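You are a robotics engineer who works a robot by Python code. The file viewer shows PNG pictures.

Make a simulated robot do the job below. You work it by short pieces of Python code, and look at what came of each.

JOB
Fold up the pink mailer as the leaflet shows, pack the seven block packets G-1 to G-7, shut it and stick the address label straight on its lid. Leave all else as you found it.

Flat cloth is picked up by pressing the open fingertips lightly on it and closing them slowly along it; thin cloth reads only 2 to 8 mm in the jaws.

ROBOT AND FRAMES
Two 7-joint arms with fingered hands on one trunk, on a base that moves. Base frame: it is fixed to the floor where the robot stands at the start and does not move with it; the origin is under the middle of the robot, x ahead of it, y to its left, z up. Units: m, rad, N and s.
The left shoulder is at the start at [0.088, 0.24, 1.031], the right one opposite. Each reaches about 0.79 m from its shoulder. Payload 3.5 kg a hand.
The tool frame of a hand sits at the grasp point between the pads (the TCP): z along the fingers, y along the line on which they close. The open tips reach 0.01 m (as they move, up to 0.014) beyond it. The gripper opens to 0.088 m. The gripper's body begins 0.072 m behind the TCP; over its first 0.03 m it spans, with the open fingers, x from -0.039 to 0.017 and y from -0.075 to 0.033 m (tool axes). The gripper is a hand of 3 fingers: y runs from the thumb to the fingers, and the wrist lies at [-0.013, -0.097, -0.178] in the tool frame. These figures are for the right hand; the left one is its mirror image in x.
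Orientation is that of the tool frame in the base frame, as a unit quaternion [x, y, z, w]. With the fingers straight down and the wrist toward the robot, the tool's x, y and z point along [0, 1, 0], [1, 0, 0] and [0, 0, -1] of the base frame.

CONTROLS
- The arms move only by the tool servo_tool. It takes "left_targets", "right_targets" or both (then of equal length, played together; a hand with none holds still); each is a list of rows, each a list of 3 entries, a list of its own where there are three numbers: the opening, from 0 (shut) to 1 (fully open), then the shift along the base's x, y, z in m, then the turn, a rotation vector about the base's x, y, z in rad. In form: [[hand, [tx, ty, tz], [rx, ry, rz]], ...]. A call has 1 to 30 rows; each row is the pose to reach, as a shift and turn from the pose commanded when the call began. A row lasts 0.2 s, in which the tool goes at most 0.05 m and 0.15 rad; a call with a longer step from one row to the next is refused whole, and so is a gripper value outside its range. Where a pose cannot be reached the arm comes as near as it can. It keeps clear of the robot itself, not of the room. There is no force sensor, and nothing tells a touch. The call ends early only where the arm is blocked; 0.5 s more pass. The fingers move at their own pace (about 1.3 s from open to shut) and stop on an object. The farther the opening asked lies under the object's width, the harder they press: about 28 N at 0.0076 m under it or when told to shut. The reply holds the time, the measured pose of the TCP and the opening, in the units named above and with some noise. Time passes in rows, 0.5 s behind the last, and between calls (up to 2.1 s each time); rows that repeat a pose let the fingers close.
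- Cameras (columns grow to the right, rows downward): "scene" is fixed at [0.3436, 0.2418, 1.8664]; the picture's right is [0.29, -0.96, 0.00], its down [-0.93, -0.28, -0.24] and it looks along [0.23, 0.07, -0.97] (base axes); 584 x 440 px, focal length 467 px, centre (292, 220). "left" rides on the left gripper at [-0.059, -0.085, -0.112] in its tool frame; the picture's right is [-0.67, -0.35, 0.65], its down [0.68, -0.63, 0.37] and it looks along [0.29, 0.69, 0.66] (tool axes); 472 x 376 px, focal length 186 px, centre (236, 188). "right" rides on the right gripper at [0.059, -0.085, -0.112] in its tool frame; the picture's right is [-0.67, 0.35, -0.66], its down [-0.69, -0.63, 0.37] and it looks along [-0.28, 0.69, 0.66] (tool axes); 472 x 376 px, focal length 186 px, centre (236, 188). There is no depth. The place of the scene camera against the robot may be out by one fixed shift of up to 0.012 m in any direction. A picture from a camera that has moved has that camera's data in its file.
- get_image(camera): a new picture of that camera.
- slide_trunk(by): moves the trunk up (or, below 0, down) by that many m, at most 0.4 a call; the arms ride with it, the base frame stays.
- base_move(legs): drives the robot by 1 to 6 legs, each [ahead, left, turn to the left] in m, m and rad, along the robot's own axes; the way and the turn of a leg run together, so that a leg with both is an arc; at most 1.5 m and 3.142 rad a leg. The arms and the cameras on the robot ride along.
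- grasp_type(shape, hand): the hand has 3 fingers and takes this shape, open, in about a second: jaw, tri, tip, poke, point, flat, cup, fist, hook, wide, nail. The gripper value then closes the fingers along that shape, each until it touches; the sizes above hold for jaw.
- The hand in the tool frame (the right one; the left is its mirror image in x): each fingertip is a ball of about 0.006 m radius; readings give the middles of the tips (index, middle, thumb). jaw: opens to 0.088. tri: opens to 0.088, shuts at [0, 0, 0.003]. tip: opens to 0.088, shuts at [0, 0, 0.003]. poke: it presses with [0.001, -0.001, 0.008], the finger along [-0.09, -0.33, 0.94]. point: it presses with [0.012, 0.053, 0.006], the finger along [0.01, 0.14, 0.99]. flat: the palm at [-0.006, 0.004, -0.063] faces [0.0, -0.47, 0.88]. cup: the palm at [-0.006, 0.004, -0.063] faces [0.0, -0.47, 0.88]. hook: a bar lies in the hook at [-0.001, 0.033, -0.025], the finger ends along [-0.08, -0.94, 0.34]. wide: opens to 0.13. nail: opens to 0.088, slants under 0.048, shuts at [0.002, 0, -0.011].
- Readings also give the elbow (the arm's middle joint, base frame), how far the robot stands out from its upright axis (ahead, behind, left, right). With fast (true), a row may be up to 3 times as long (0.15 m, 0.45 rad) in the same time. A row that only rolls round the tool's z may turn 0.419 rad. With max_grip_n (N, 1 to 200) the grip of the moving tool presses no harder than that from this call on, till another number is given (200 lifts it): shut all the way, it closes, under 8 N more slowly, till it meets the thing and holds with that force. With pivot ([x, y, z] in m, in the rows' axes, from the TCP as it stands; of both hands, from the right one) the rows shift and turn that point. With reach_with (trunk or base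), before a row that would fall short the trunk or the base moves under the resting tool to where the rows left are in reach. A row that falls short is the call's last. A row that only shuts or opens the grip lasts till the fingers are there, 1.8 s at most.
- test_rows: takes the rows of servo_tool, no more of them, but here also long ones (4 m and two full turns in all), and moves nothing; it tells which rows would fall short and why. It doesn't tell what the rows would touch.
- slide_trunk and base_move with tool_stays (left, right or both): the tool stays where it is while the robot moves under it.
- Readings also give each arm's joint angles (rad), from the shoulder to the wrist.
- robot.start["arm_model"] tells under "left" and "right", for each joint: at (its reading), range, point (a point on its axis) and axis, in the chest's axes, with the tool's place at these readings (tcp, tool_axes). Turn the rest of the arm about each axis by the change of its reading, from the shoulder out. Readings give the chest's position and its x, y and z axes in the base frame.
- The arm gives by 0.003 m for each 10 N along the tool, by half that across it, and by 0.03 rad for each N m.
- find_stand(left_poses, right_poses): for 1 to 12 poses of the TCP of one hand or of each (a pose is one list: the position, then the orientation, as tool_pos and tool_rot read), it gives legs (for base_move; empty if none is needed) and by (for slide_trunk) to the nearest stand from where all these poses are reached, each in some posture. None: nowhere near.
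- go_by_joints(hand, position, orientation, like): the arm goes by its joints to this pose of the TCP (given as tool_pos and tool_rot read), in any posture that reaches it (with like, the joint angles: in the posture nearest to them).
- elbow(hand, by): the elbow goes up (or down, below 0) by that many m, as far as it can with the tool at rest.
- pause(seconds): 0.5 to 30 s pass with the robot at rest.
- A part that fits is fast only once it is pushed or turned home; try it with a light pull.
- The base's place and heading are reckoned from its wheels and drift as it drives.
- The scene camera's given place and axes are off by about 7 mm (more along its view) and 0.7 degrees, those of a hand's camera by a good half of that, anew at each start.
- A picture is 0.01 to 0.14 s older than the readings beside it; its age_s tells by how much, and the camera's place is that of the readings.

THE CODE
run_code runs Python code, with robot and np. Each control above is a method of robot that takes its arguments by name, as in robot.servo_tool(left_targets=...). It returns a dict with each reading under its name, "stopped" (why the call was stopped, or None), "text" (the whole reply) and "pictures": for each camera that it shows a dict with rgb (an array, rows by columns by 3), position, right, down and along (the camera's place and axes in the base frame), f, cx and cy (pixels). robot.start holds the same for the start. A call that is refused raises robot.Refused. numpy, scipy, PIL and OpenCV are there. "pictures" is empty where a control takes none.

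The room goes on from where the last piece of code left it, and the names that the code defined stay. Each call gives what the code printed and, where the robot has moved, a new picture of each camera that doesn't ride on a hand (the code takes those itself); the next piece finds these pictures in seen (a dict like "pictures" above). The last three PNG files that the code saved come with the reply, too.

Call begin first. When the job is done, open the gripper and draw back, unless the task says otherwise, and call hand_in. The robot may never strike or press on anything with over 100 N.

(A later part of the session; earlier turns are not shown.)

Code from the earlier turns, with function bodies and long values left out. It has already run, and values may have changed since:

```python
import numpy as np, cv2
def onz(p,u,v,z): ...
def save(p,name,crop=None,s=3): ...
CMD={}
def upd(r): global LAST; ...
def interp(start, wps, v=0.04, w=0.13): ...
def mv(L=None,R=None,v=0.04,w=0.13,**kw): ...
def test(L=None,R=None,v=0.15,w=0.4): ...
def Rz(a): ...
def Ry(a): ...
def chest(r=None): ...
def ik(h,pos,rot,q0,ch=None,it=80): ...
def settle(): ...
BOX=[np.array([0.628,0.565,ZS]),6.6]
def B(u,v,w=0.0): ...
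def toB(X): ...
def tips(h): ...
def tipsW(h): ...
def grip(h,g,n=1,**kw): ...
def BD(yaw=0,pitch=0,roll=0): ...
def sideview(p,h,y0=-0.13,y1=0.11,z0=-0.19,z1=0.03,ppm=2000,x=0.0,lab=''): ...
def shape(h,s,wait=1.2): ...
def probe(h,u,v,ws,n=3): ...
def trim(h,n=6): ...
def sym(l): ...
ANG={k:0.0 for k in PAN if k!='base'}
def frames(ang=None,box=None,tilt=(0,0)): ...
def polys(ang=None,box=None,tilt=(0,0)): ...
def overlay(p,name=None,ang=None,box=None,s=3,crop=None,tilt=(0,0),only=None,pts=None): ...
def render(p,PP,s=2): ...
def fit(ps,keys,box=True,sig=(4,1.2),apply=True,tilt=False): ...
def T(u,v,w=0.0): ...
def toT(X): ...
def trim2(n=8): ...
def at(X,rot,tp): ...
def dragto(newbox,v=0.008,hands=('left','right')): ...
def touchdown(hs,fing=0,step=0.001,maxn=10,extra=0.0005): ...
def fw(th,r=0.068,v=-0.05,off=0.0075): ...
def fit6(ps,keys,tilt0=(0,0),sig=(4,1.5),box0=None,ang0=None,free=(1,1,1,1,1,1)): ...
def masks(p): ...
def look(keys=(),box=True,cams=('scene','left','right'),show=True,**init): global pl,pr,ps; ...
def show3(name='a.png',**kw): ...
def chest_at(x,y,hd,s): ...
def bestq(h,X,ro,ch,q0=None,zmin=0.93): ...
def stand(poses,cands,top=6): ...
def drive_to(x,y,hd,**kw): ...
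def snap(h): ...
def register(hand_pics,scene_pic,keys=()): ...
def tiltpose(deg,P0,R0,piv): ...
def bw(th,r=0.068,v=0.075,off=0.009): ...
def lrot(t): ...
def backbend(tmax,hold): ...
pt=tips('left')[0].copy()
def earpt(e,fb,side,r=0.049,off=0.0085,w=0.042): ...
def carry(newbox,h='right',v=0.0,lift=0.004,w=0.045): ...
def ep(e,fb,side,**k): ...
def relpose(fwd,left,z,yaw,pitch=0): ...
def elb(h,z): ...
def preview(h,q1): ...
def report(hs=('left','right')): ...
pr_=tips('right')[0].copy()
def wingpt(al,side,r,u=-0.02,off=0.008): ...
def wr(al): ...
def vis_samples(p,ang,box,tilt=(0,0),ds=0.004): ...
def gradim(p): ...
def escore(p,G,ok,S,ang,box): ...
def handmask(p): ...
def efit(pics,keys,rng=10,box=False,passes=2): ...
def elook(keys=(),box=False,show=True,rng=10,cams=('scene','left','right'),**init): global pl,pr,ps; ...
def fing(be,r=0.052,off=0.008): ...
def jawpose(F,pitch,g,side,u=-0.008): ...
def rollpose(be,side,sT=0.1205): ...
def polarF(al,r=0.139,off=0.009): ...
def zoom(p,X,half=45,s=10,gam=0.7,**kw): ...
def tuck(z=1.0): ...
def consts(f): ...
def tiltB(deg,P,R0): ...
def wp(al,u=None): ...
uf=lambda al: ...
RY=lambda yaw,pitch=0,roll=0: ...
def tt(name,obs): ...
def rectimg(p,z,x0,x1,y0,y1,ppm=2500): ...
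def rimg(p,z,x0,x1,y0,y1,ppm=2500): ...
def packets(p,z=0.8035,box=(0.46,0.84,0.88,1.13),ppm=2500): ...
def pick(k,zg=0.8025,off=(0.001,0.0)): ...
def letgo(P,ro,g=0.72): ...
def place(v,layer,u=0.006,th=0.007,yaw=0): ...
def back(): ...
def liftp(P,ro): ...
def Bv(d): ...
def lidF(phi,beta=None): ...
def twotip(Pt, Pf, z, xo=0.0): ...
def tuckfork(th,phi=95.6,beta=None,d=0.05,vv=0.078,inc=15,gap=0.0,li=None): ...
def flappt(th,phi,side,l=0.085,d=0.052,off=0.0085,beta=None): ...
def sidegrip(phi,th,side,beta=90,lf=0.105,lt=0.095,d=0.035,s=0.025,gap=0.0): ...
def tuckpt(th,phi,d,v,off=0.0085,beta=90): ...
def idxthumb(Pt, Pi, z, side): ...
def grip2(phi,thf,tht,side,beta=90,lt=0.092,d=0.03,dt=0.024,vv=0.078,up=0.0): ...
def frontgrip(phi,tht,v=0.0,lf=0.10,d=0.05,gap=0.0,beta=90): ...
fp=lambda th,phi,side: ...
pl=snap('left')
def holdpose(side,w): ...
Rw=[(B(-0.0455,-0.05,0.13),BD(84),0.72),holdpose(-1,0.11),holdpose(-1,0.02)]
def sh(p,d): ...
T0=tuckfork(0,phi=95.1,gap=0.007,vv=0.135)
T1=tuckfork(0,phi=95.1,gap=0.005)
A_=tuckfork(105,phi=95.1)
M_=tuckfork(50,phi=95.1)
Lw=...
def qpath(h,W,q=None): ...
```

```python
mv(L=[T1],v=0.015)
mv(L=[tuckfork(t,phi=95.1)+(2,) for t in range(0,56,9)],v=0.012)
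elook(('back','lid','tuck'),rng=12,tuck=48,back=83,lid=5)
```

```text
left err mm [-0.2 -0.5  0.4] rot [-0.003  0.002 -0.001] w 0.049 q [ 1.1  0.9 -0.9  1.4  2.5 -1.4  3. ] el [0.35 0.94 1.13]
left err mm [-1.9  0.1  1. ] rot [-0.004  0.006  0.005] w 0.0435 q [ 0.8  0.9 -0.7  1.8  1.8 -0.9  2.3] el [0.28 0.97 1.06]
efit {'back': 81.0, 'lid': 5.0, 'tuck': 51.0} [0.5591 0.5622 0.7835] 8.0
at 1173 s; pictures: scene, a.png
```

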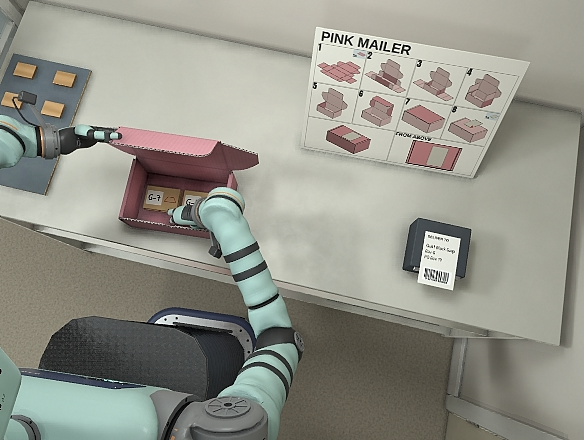

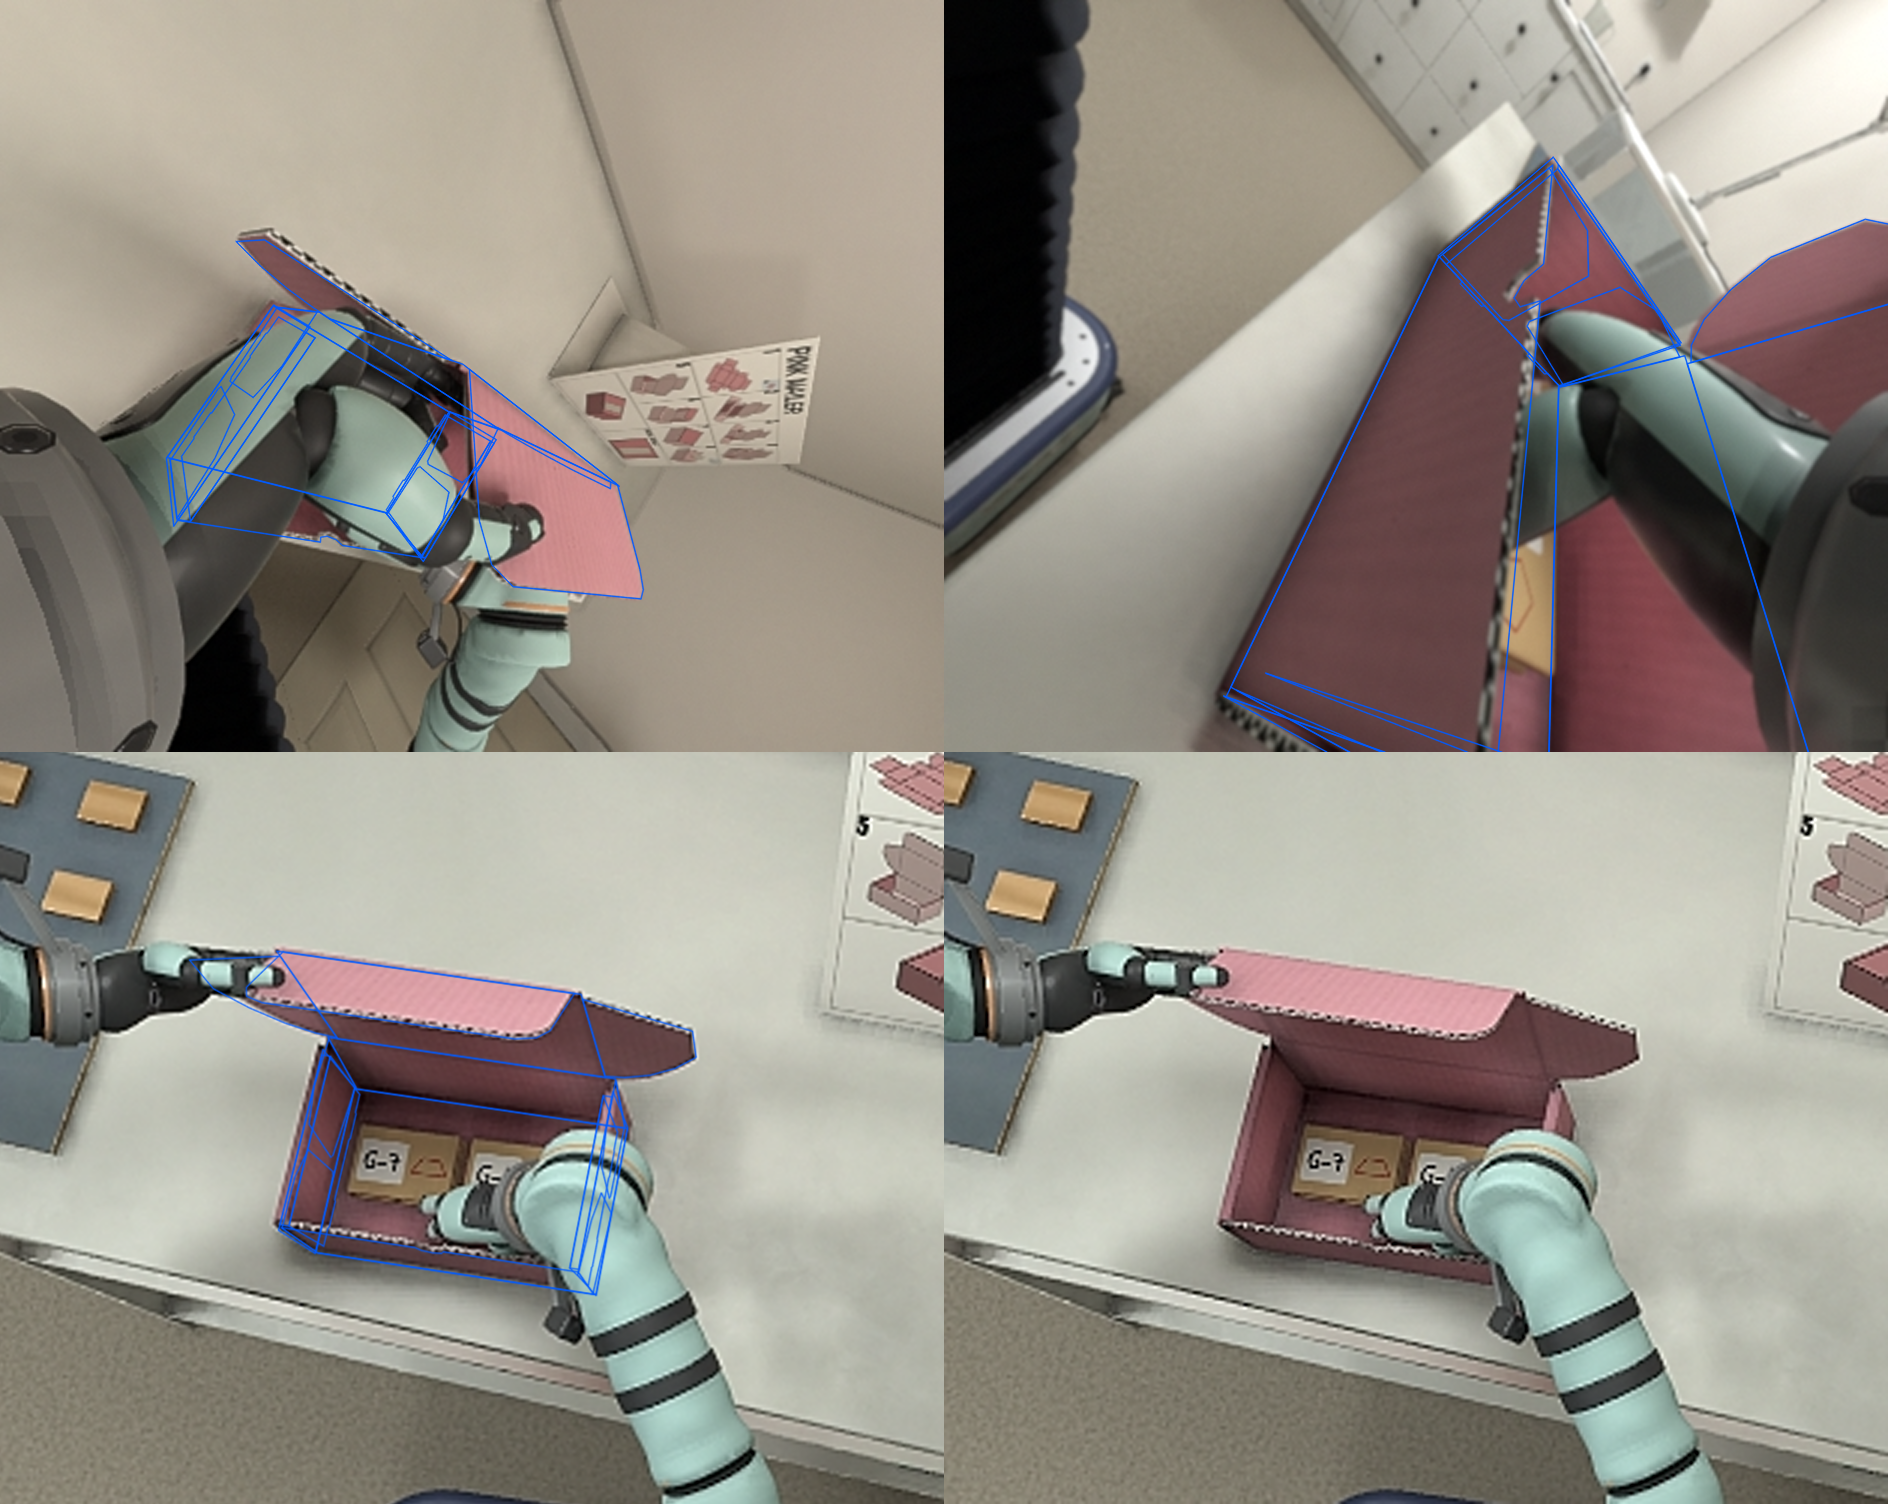

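```python
mv(L=[tuckfork(t,phi=95.1)+(2,) for t in (63,72,81,90,98,105)],v=0.012)
apex=[snap('left'),snap('scene')]
mv(L=[tuckfork(t,phi=95.1)+(1,) for t in (95,85,75,65,55)],v=0.015,quiet=True)
mv(L=[tuckfork(52,phi=95.1,gap=0.004),tuckfork(52,phi=95.1,gap=0.004,vv=0.14),sh(tuckfork(52,phi=95.1,gap=0.004,vv=0.2),[-0.02,0,0.02])],v=0.02,quiet=True)
ANG.update(tuck=100,back=84,lid=4); efit(apex,['tuck','lid','back'],rng=10)
elook(('back','lid','tuck'),rng=12,tuck=65,back=85,lid=0)
```

```text
left err mm [-1.1  0.9 -0.4] rot [-0.     0.005  0.007] w 0.0309 q [ 0.5  0.7 -0.5  1.8  1.6 -0.5  1.3] el [0.23 0.94 0.98]
efit {'tuck': 102.0, 'lid': -6.5, 'back': 83.5} [0.5591 0.5622 0.7835] 8.0
efit {'back': 82.5, 'lid': -0.5, 'tuck': 67.5} [0.5591 0.5622 0.7835] 8.0
at 1181 s; pictures: scene, a.png
```

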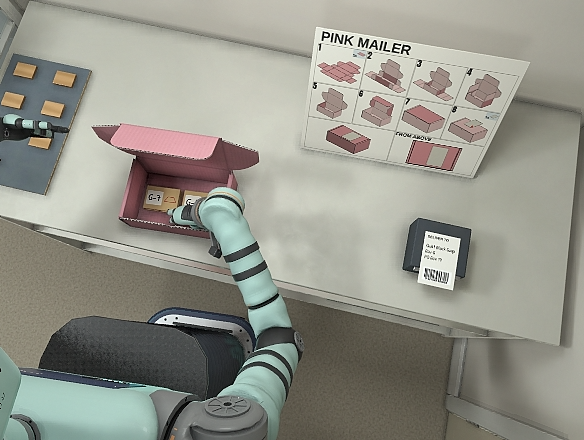

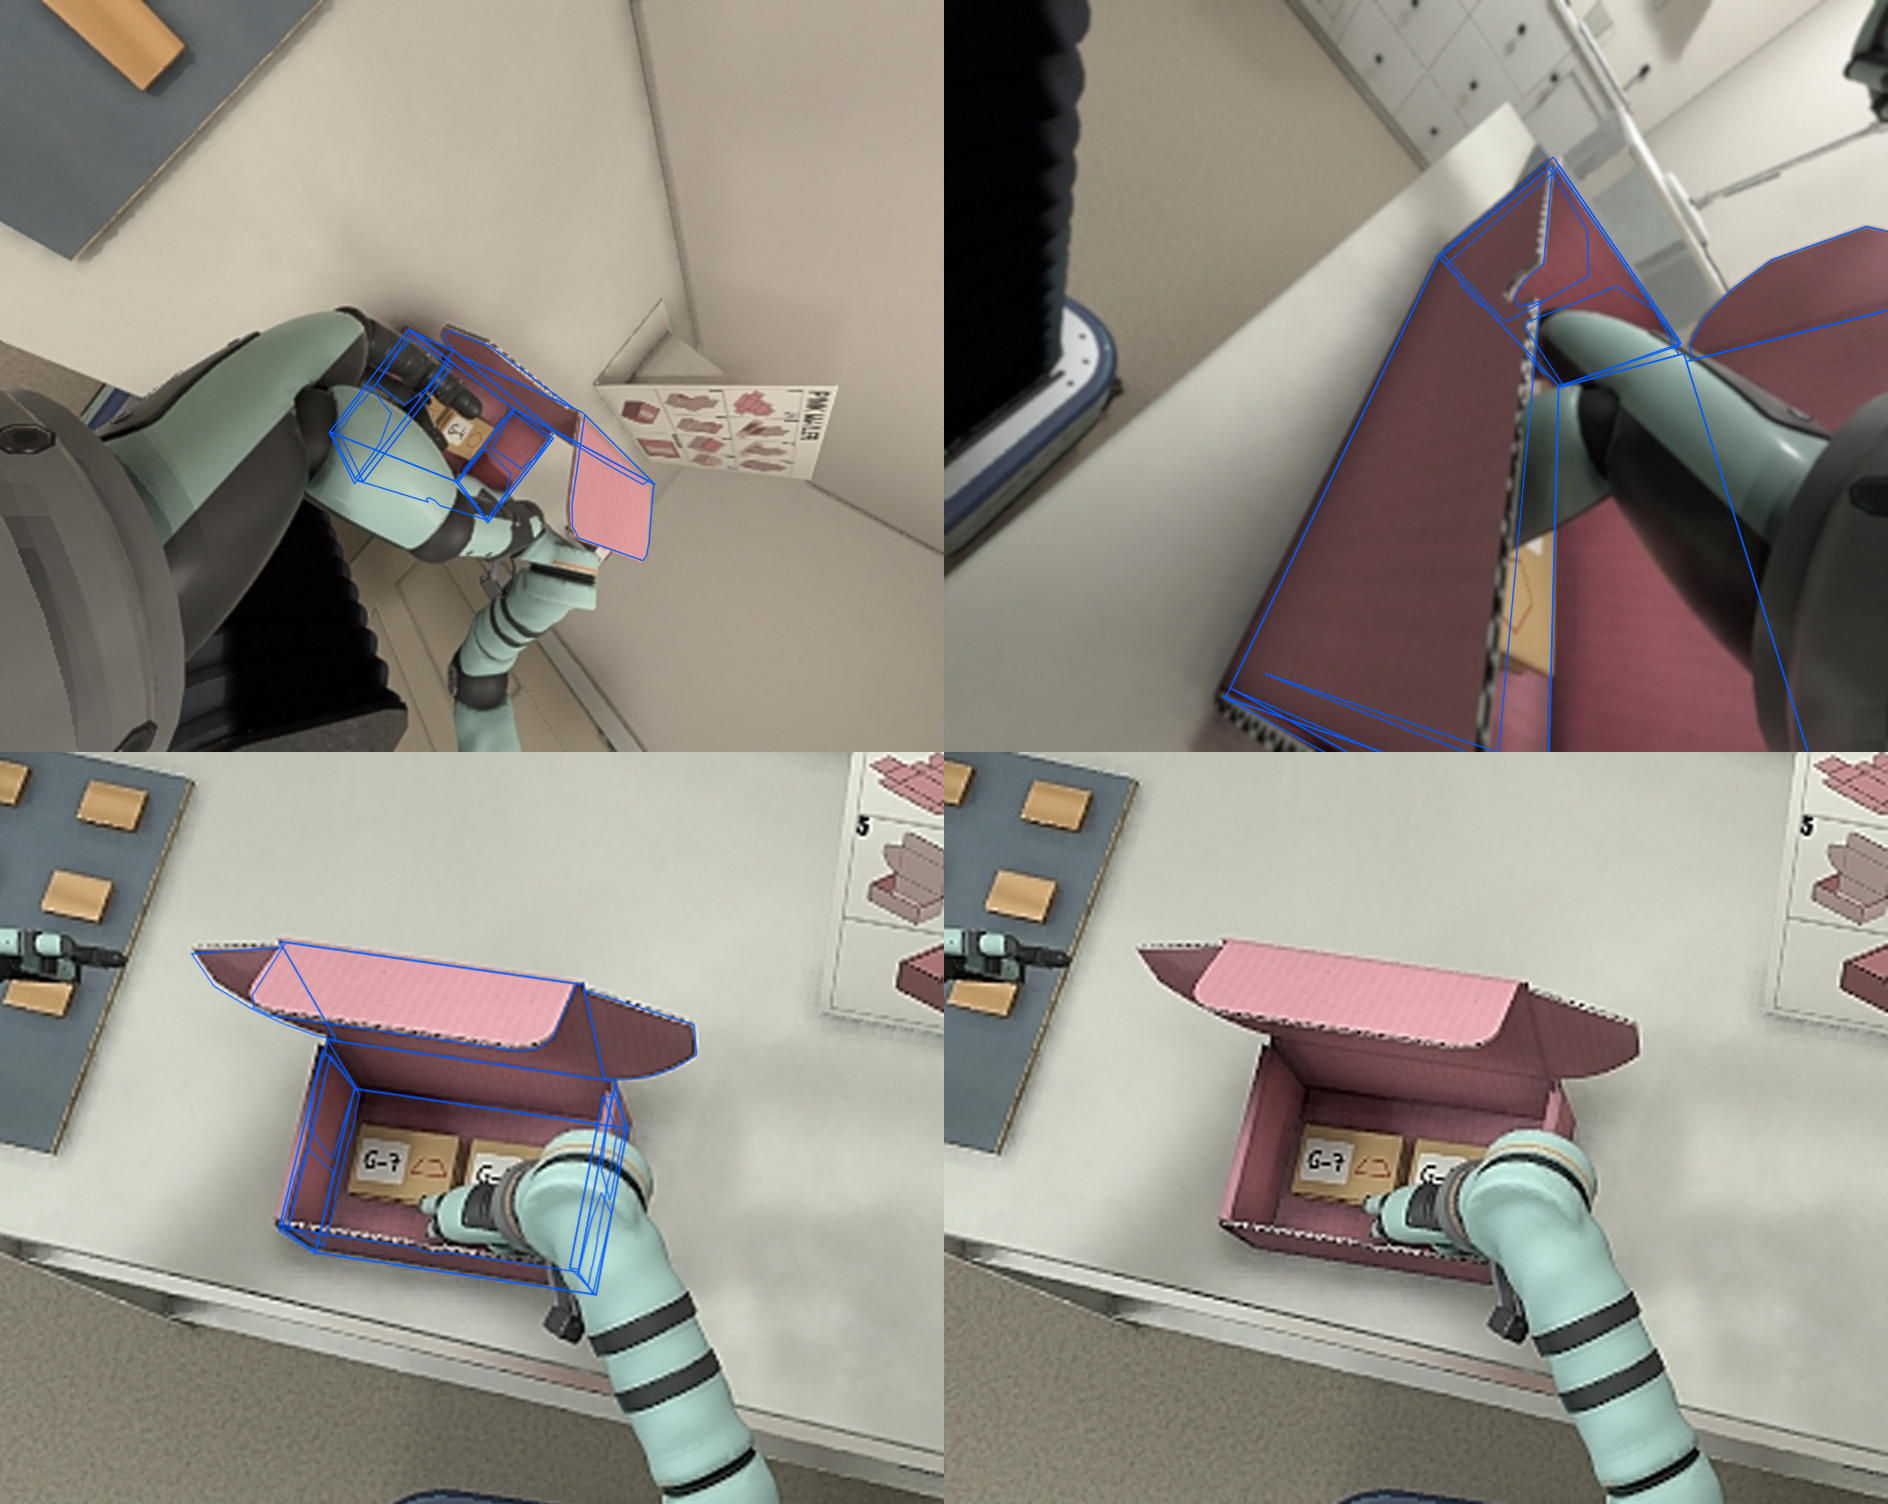

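```python
mv(L=[(B(0.0,0.25,0.24),A_[1],0.5),(B(0.02,0.29,0.2),BD(-45,-15),0.5)],v=0.03,quiet=True)
shape('left','point'); print(tips('left'),CMD['left'][2])
gp=CMD['left'][2]
def flapplan(th,b0,lid0=-0.5,K=17):
    k=min(th/35,1)*np.cos(np.radians(th))
    be=min(90,b0+51*k) if th<45 else float(np.interp(th,(80,98),(90,88)))
    return 180-be-lid0-K*k, be
def flappose(th,side,b0,extra=0.0,out=0.0):
    phi,be=flapplan(th,b0)
    X=flappt(th,phi,side,0.064,0.055+out,0.0085+extra,be)
    ro=Rz(BOX[1])*Ry(float(np.interp(th,(0,20),(12,0))))*Rz(-BOX[1])*BD(-side*88,-30)
    return (at(B(*X),ro,pt if side>0 else pr_),ro,gp)
b0=82.5
Lw=[flappose(0,1,b0,0.018,0.07),flappose(0,1,b0,0.010)]
for th in (0,10,20,35,60,80,97): print(th,flapplan(th,b0),np.round(toB(flappose(th,1,b0)[0]+flappose(th,1,b0)[1].apply(pt)),4))
test(L=Lw+[flappose(t,1,b0) for t in (0,10,20,35,60,80,97)])
```

```text
[[-0.0119  0.0529  0.0005]
 [ 0.008  -0.0058 -0.0502]
 [-0.015   0.0266 -0.0235]] 1.0
0 (np.float64(98.0), np.float64(82.5)) [0.0963 0.157  0.1432]
10 (np.float64(85.71664805679785), 90) [0.0623 0.1576 0.1454]
20 (np.float64(81.37155739807974), 90) [0.048  0.1566 0.1434]
35 (np.float64(76.57441524708715), 90) [0.0295 0.1519 0.1382]
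60 (np.float64(82.0), 90.0) [0.0164 0.1369 0.139 ]
80 (np.float64(87.54798097966219), 90.0) [0.0129 0.1199 0.1434]
97 (np.float64(94.46066772677639), 88.11111111111111) [0.0205 0.1037 0.1498]
10 rows: left hand would fall short: row 2, 3 (row 2: the arm is stretched; short by 0.015 m and 0.087 rad; another posture of the arm reaches the last pose; with reach_with the robot looks for a place from which the rows are in reach)
left fingertips at the last pose, as now bent (base frame): [[0.564, 0.667, 0.935], [0.571, 0.745, 0.947], [0.555, 0.701, 0.941]]
at 1189 s; pictures: scene
```

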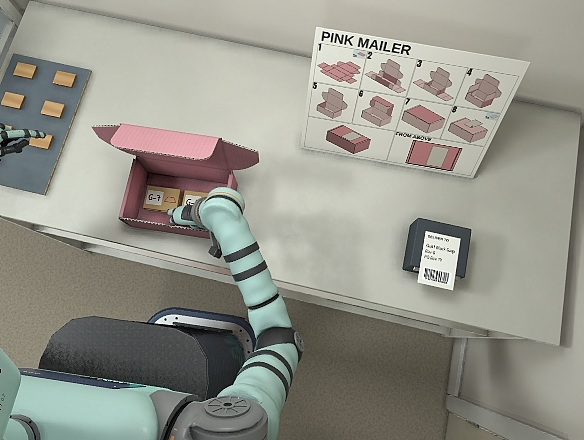

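```python
def flappose(th,side,b0,extra=0.0,out=0.0,up=0.0):
    phi,be=flapplan(th,b0)
    X=flappt(th,phi,side,0.064+up,0.056+out,0.0085+extra,be)
    ro=Rz(BOX[1])*Ry(float(np.interp(th,(0,20),(7,0))))*Rz(-BOX[1])*BD(-side*84,float(np.interp(th,(0,60),(-18,-28))))
    return (at(B(*X),ro,pt if side>0 else pr_),ro,gp)
Lw=[flappose(0,1,b0,-0.02,0.05,0.05),flappose(0,1,b0,0.013,0.04,0.045),flappose(0,1,b0,0.011,0.0,0.0)]
test(L=Lw+[flappose(t,1,b0) for t in (0,10,20,35,60,80,97)])
for p in Lw: print(np.round(toB(p[0]+p[1].apply(pt)),3),np.round(toB(p[0]+p[1].apply([-0.015,0.027,-0.0235])),3),bestq('left',p[0],p[1],chest())[:2])
print(np.round(toB(tipsW('left')[0]),3))
```

```text
11 rows: every row is in reach
left fingertips at the last pose, as now bent (base frame): [[0.563, 0.667, 0.935], [0.564, 0.745, 0.95], [0.552, 0.7, 0.942]]
[0.083 0.208 0.195] [0.078 0.238 0.21 ] (np.float64(0.48381110046083453), array([ 0.871761  ,  0.67292054, -0.15112251,  1.0338111 ,  2.3397693 ,
       -2.05810605, -0.51188283]))
[0.115 0.198 0.186] [0.11  0.228 0.201] (np.float64(0.21493707795205774), array([ 1.09791453,  0.27976132,  0.71230235,  0.76493708,  1.7345439 ,
       -2.62595522, -0.41155024]))
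[0.107 0.158 0.142] [0.102 0.188 0.157] (np.float64(0.29054548843453976), array([ 1.0753885 ,  0.10741425,  0.89738665,  0.84054549,  1.44620272,
       -2.56847621, -0.55276802]))
[0.047 0.248 0.214]
at 1189 s; pictures: scene
```

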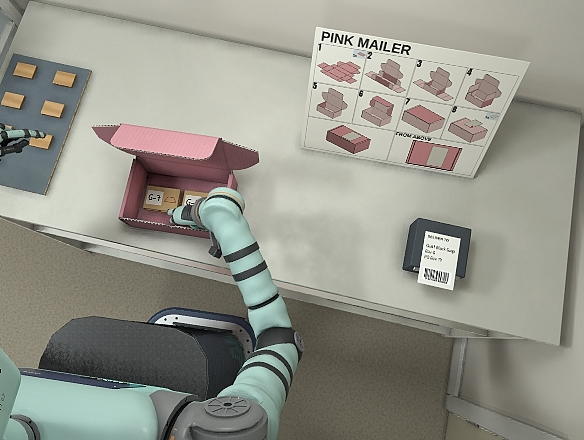

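```python
mv(L=Lw,v=0.02); trim('left')
mv(L=[flappose(t,1,b0)+(2,) for t in (0,5,10,16,22,28,35,42)],v=0.01)
elook(('back','lid','duL','tuck'),rng=12,duL=42,back=89,lid=12)
```

```text
left err mm [-0.1 -0.   1.3] rot [-0.001  0.005 -0.   ] w 0.0 q [ 0.9  0.6 -0.3  0.9  2.2 -1.8 -0.7] el [0.35 0.9  1.05]
left trim mm [-0.1  0.2  1.4] [-0.0004  0.0034  0.0012]
left err mm [-0.5  0.5 -0.5] rot [-0.007  0.     0.002] w 0.0807 q [ 0.5  0.6 -0.2  1.4  2.2 -1.7 -0.7] el [0.25 0.93 0.98]
efit {'back': 90.0, 'lid': 12.0, 'duL': 46.5, 'tuck': 63.0} [0.5591 0.5622 0.7835] 8.0
at 1199 s; pictures: scene, a.png
```

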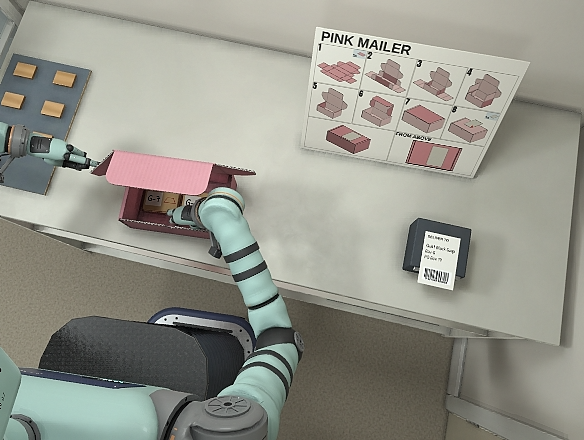

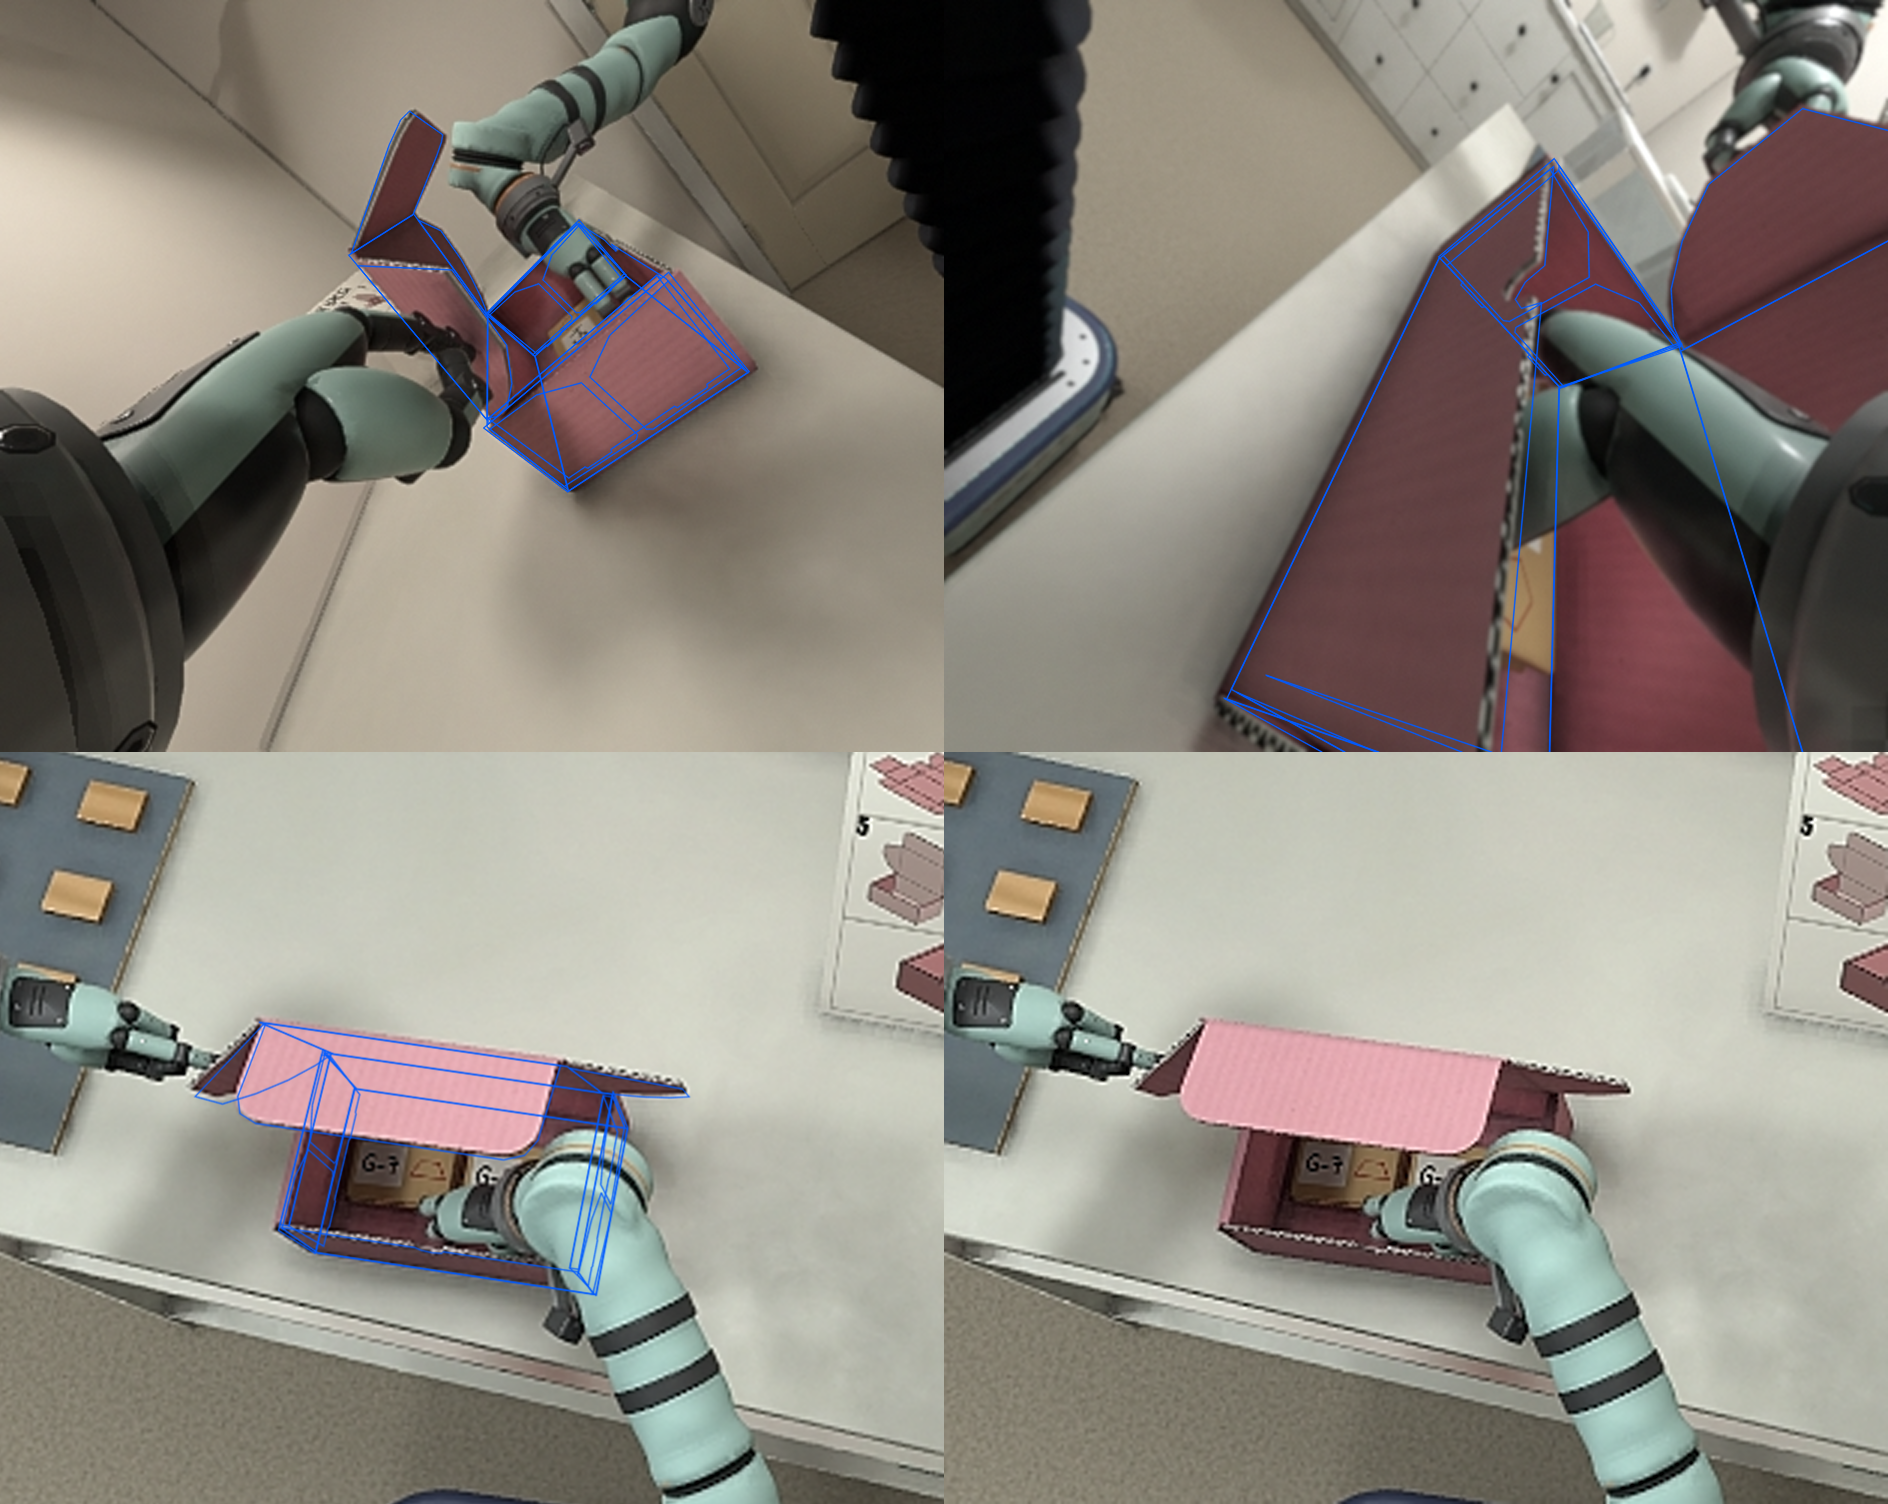

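```python
mv(L=[flappose(t,1,b0)+(2,) for t in (50,58,66,74,82,90,97)],v=0.012,quiet=True)
apex=[snap('left'),snap('scene'),snap('right')]
def flapback(side):
    W=[]
    for t in (88,78,68,56):
        p=flappose(97,side,b0); X=flappt(t,94,side,0.064,0.056,0.0085,87); W.append((at(B(*X),p[1],pt if side>0 else pr_),p[1],gp))
    W.append(sh(W[-1],[0,side*0.04,0.01])); W.append(sh(W[-1],[-0.04,side*0.03,0.02]))
    return W
mv(L=flapback(1),v=0.02,quiet=True)
ANG.update(duL=97,back=88,lid=-1); efit(apex,['duL','lid','back'],rng=8)
elook(('back','lid','duL','tuck'),rng=10,duL=60,back=87,lid=0,tuck=66)
```

```text
efit {'duL': 94.5, 'lid': 2.0, 'back': 88.0} [0.5591 0.5622 0.7835] 8.0
efit {'back': 90.0, 'lid': 0.0, 'duL': 64.0, 'tuck': 65.0} [0.5591 0.5622 0.7835] 8.0
at 1205 s; pictures: scene, a.png
```

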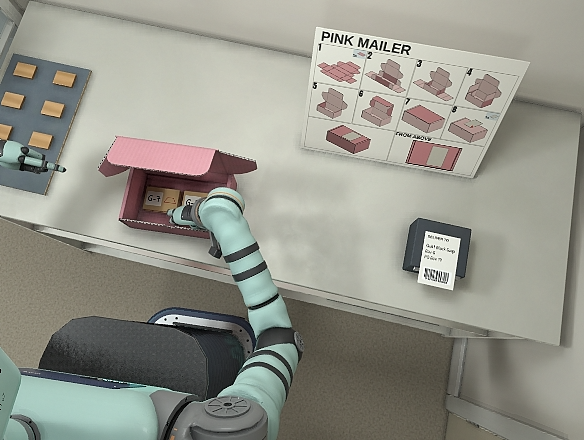

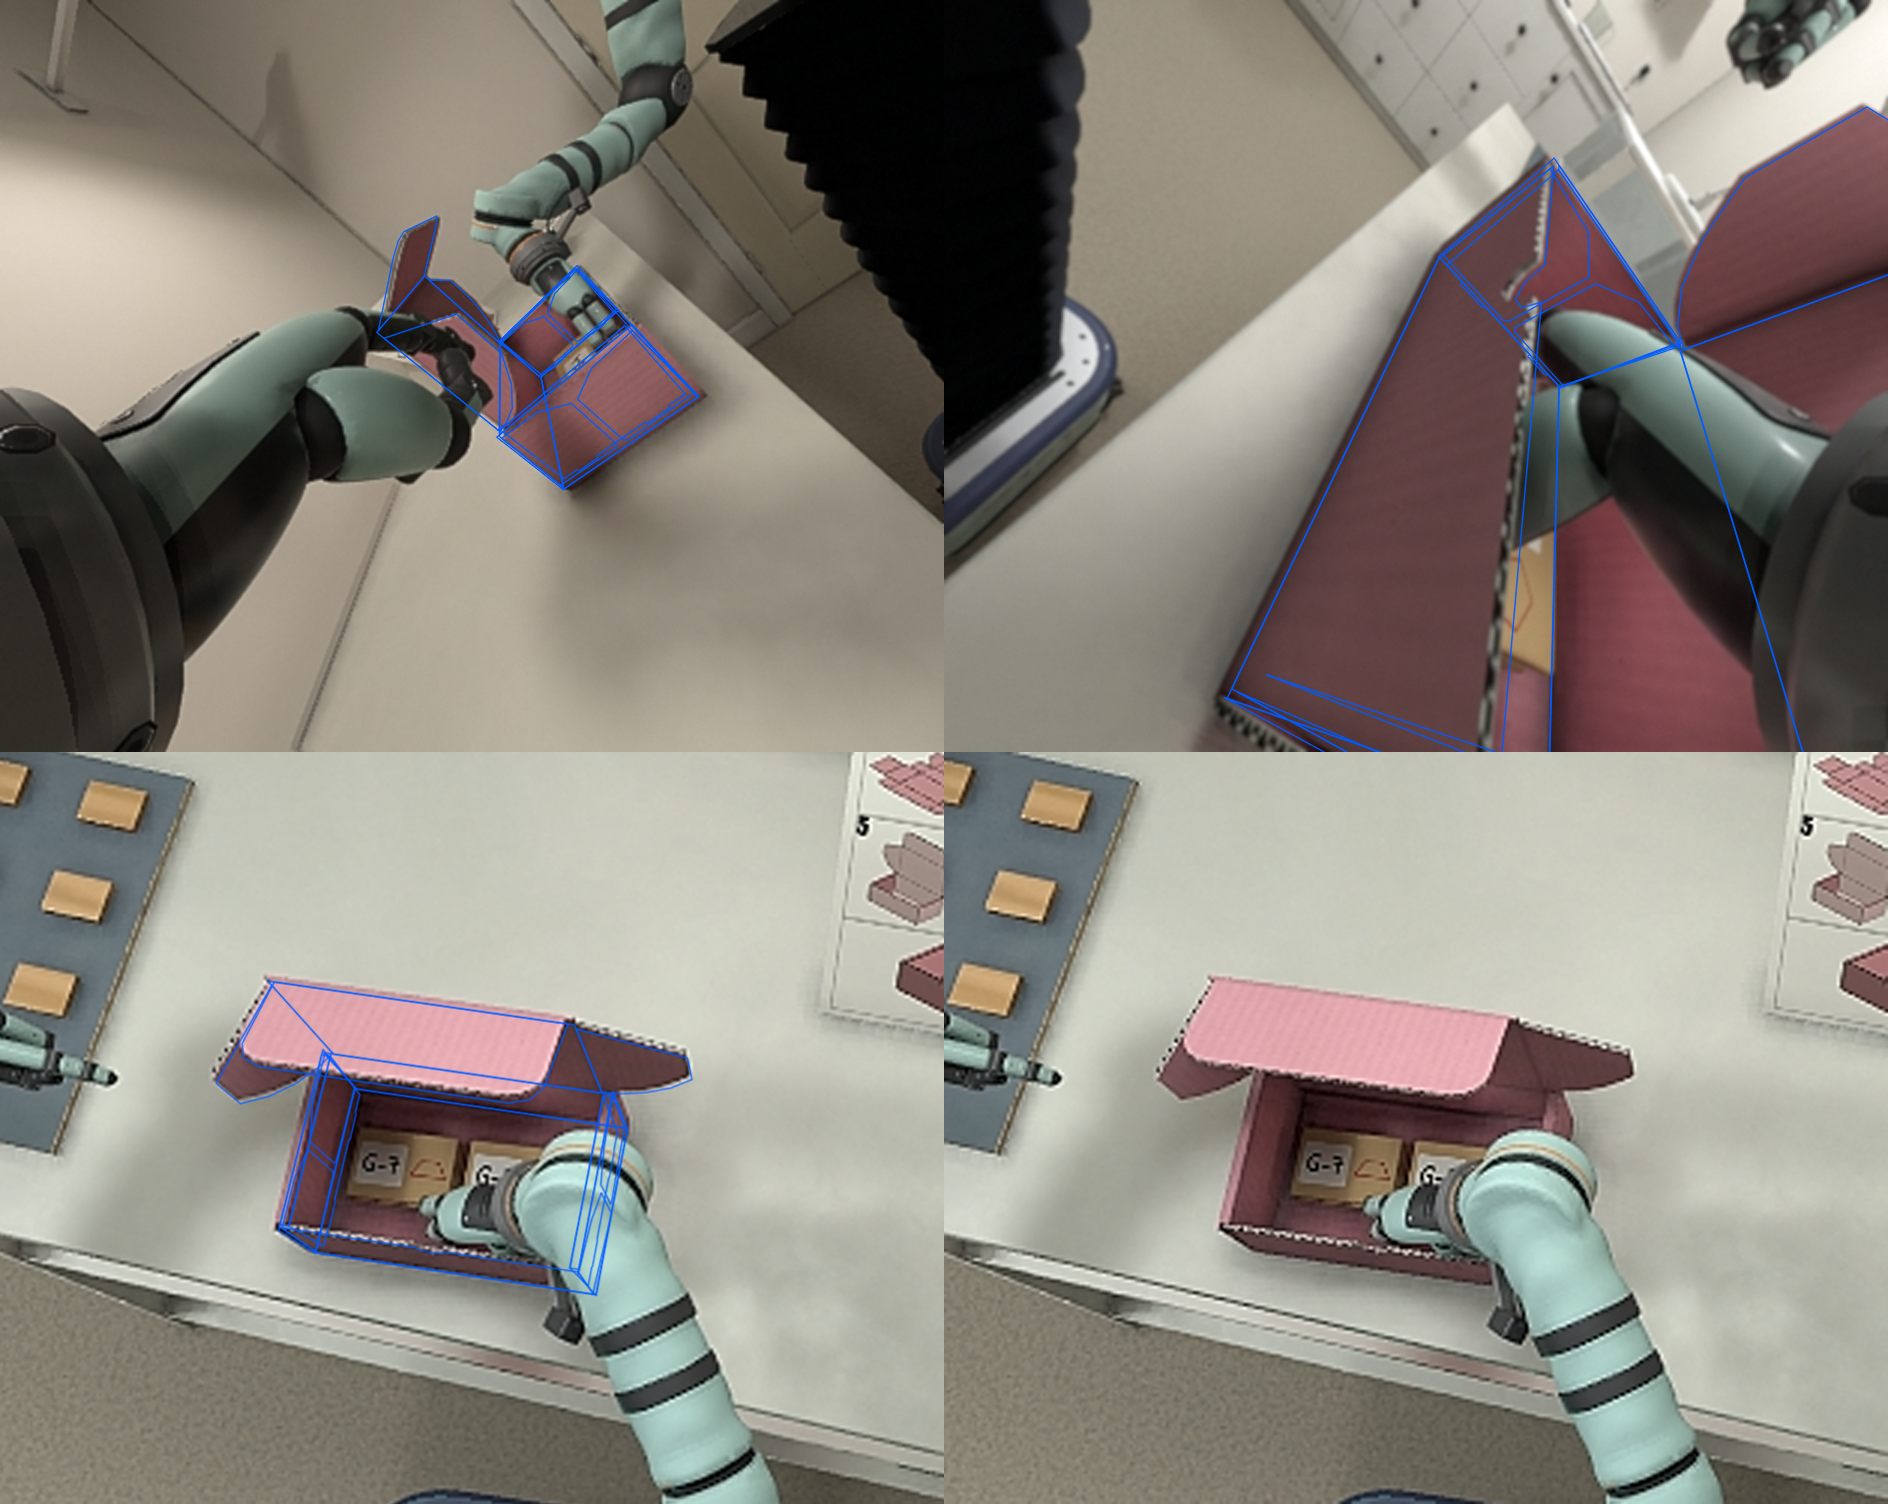

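```python
mv(R=[holdpose(-1,0.015)],v=0.005,quiet=True)
mv(R=[(B(-0.044,-0.033,0.05),BD(84),0.72),(B(-0.046,-0.045,0.105),BD(78),0.72),(B(-0.08,-0.12,0.135),BD(65),0.72),(B(-0.04,-0.27,0.17),BD(60,-15),0.72)],
   L=[(B(-0.06,0.25,0.15),BD(-60,-15),gp)],v=0.025,quiet=True) if False else None
mv(R=[(B(-0.044,-0.033,0.05),BD(84),0.72),(B(-0.046,-0.045,0.105),BD(78),0.72),(B(-0.08,-0.12,0.135),BD(65),0.72),(B(-0.04,-0.27,0.17),BD(60,-15),0.72)],v=0.025)
shape('right','point')
mv(L=[(B(-0.08,0.23,0.15),BD(-50,-10),gp)],quiet=True)
shape('left','jaw')
Lw=[(B(-0.085,0.10,0.125),BD(-20),0.88),(B(-0.06,0.02,0.118),BD(-5),0.88),(B(-0.015,0.012,0.10),BD(-4),0.88),(B(0.003,0.012,0.05),BD(-4),0.88)]
test(L=Lw)
mv(L=Lw[:2],v=0.03); trim2()
elook(('back','lid','duL','tuck'),box=True,rng=5)
```

```text
right err mm [-0.4 -1.6  1.6] rot [-0.001 -0.002 -0.004] w 0.0613 q [ 0.2  0.6  0.3  2.   2.  -1.8 -0.1] el [0.27 0.1  0.96]
5 rows: every row is in reach
left fingertips at the last pose, as now bent (base frame): [[0.61, 0.574, 0.831], [0.609, 0.587, 0.83], [0.51, 0.572, 0.832]]
left err mm [-0.9  0.1 -1.5] rot [ 0.001  0.004 -0.004] w 0.0796 q [ 0.5  0.2 -0.8  2.1  0.8 -2.3  1.7] el [0.26 0.78 0.93]
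left trim [-1.   0.1 -1.5] [ 0.0013  0.0043 -0.0043]
right trim [-2.1 -2.4  1.5] [-0.0005 -0.0016 -0.0039]
efit {'back': 89.5, 'lid': 0.0, 'duL': 59.5, 'tuck': 66.0} [0.5593 0.5607 0.7835] 8.15
at 1224 s; pictures: scene, a.png
```

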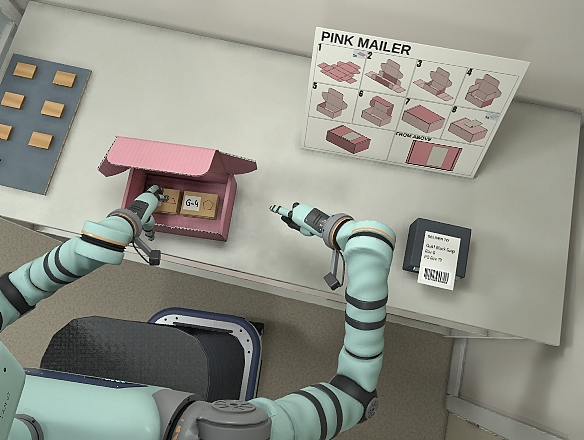

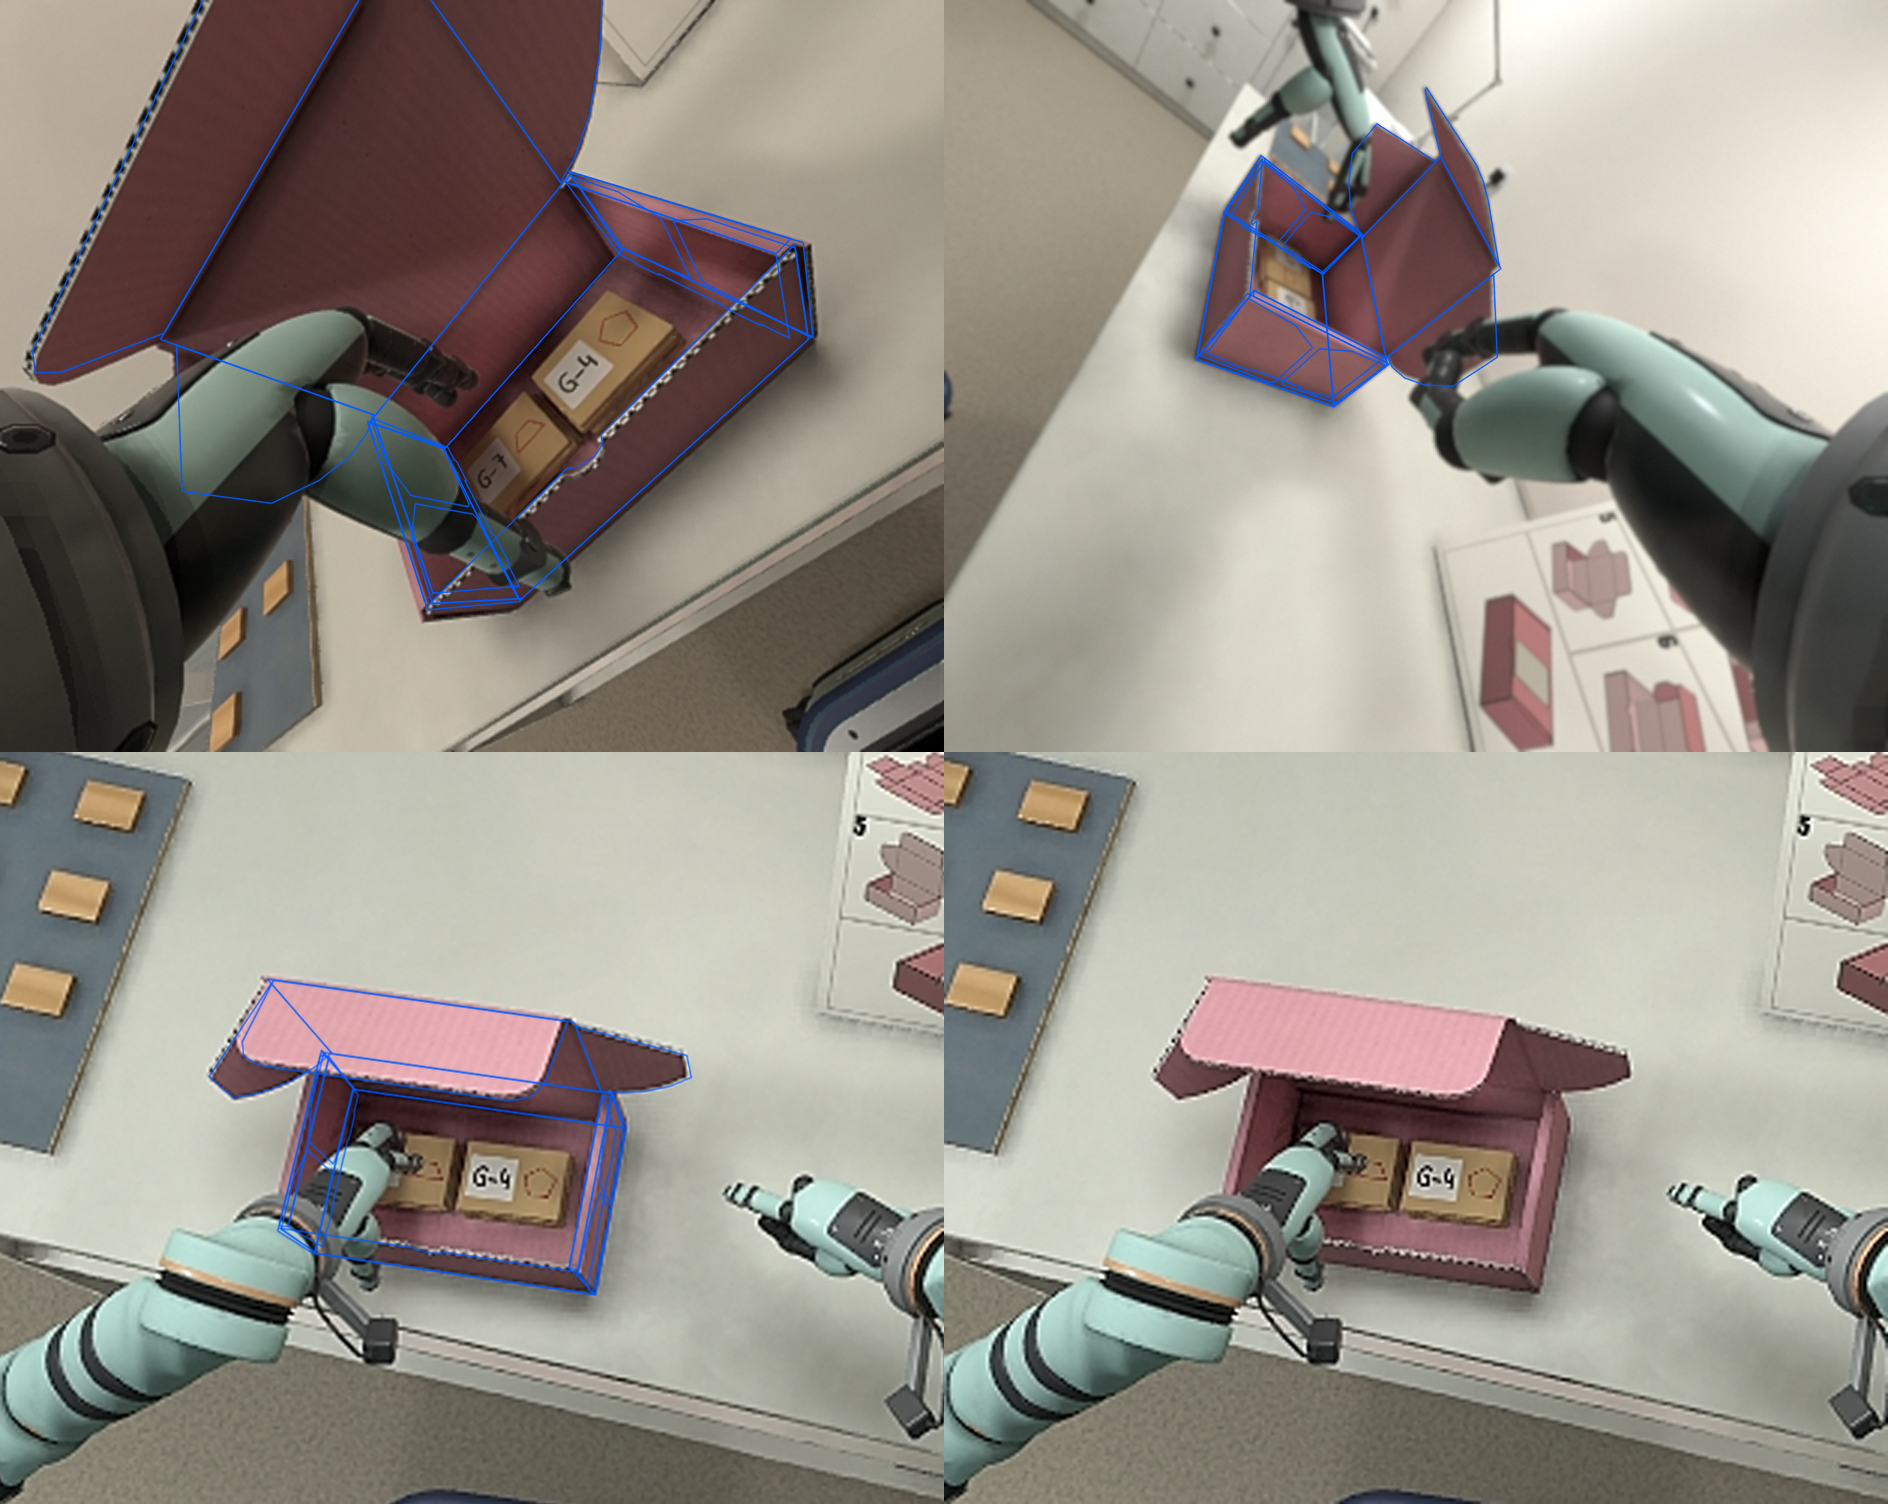

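```python
for uv in ((606,293),(678,321),(580,405),(531,372)):
    print(np.round(toB(onz(pl,uv[0]/2,uv[1]/2,BOX[0][2]+0.028)),4))
mv(L=[(B(-0.005,0.012,0.10),BD(-4),0.88),(B(0.003,0.012,0.07),BD(-4),0.88),(B(0.003,0.012,0.04),BD(-4),0.88)],v=0.02)
trim('left'); settle(); p1=snap('left')
print(np.round([toB(x) for x in tipsW('left')],4))
save(p1,'a.png',s=2)
```

```text
[ 0.0277 -0.0713  0.028 ]
[-0.0248 -0.0789  0.028 ]
[-0.0174 -0.007   0.028 ]
[0.0299 0.0014 0.028 ]
left err mm [0.9 1.2 1.8] rot [ 0.004 -0.004  0.003] w 0.0795 q [ 0.7  0.3 -0.9  1.7  0.6 -1.8  1.6] el [0.3  0.81 0.95]
left trim mm [0.8 1.2 1.9] [ 0.0016 -0.0042  0.0011]
[[ 0.0472  0.0053  0.0389]
 [ 0.049   0.0189  0.0394]
 [-0.0418  0.0167  0.0387]]
at 1229 s; pictures: scene, a.png
```

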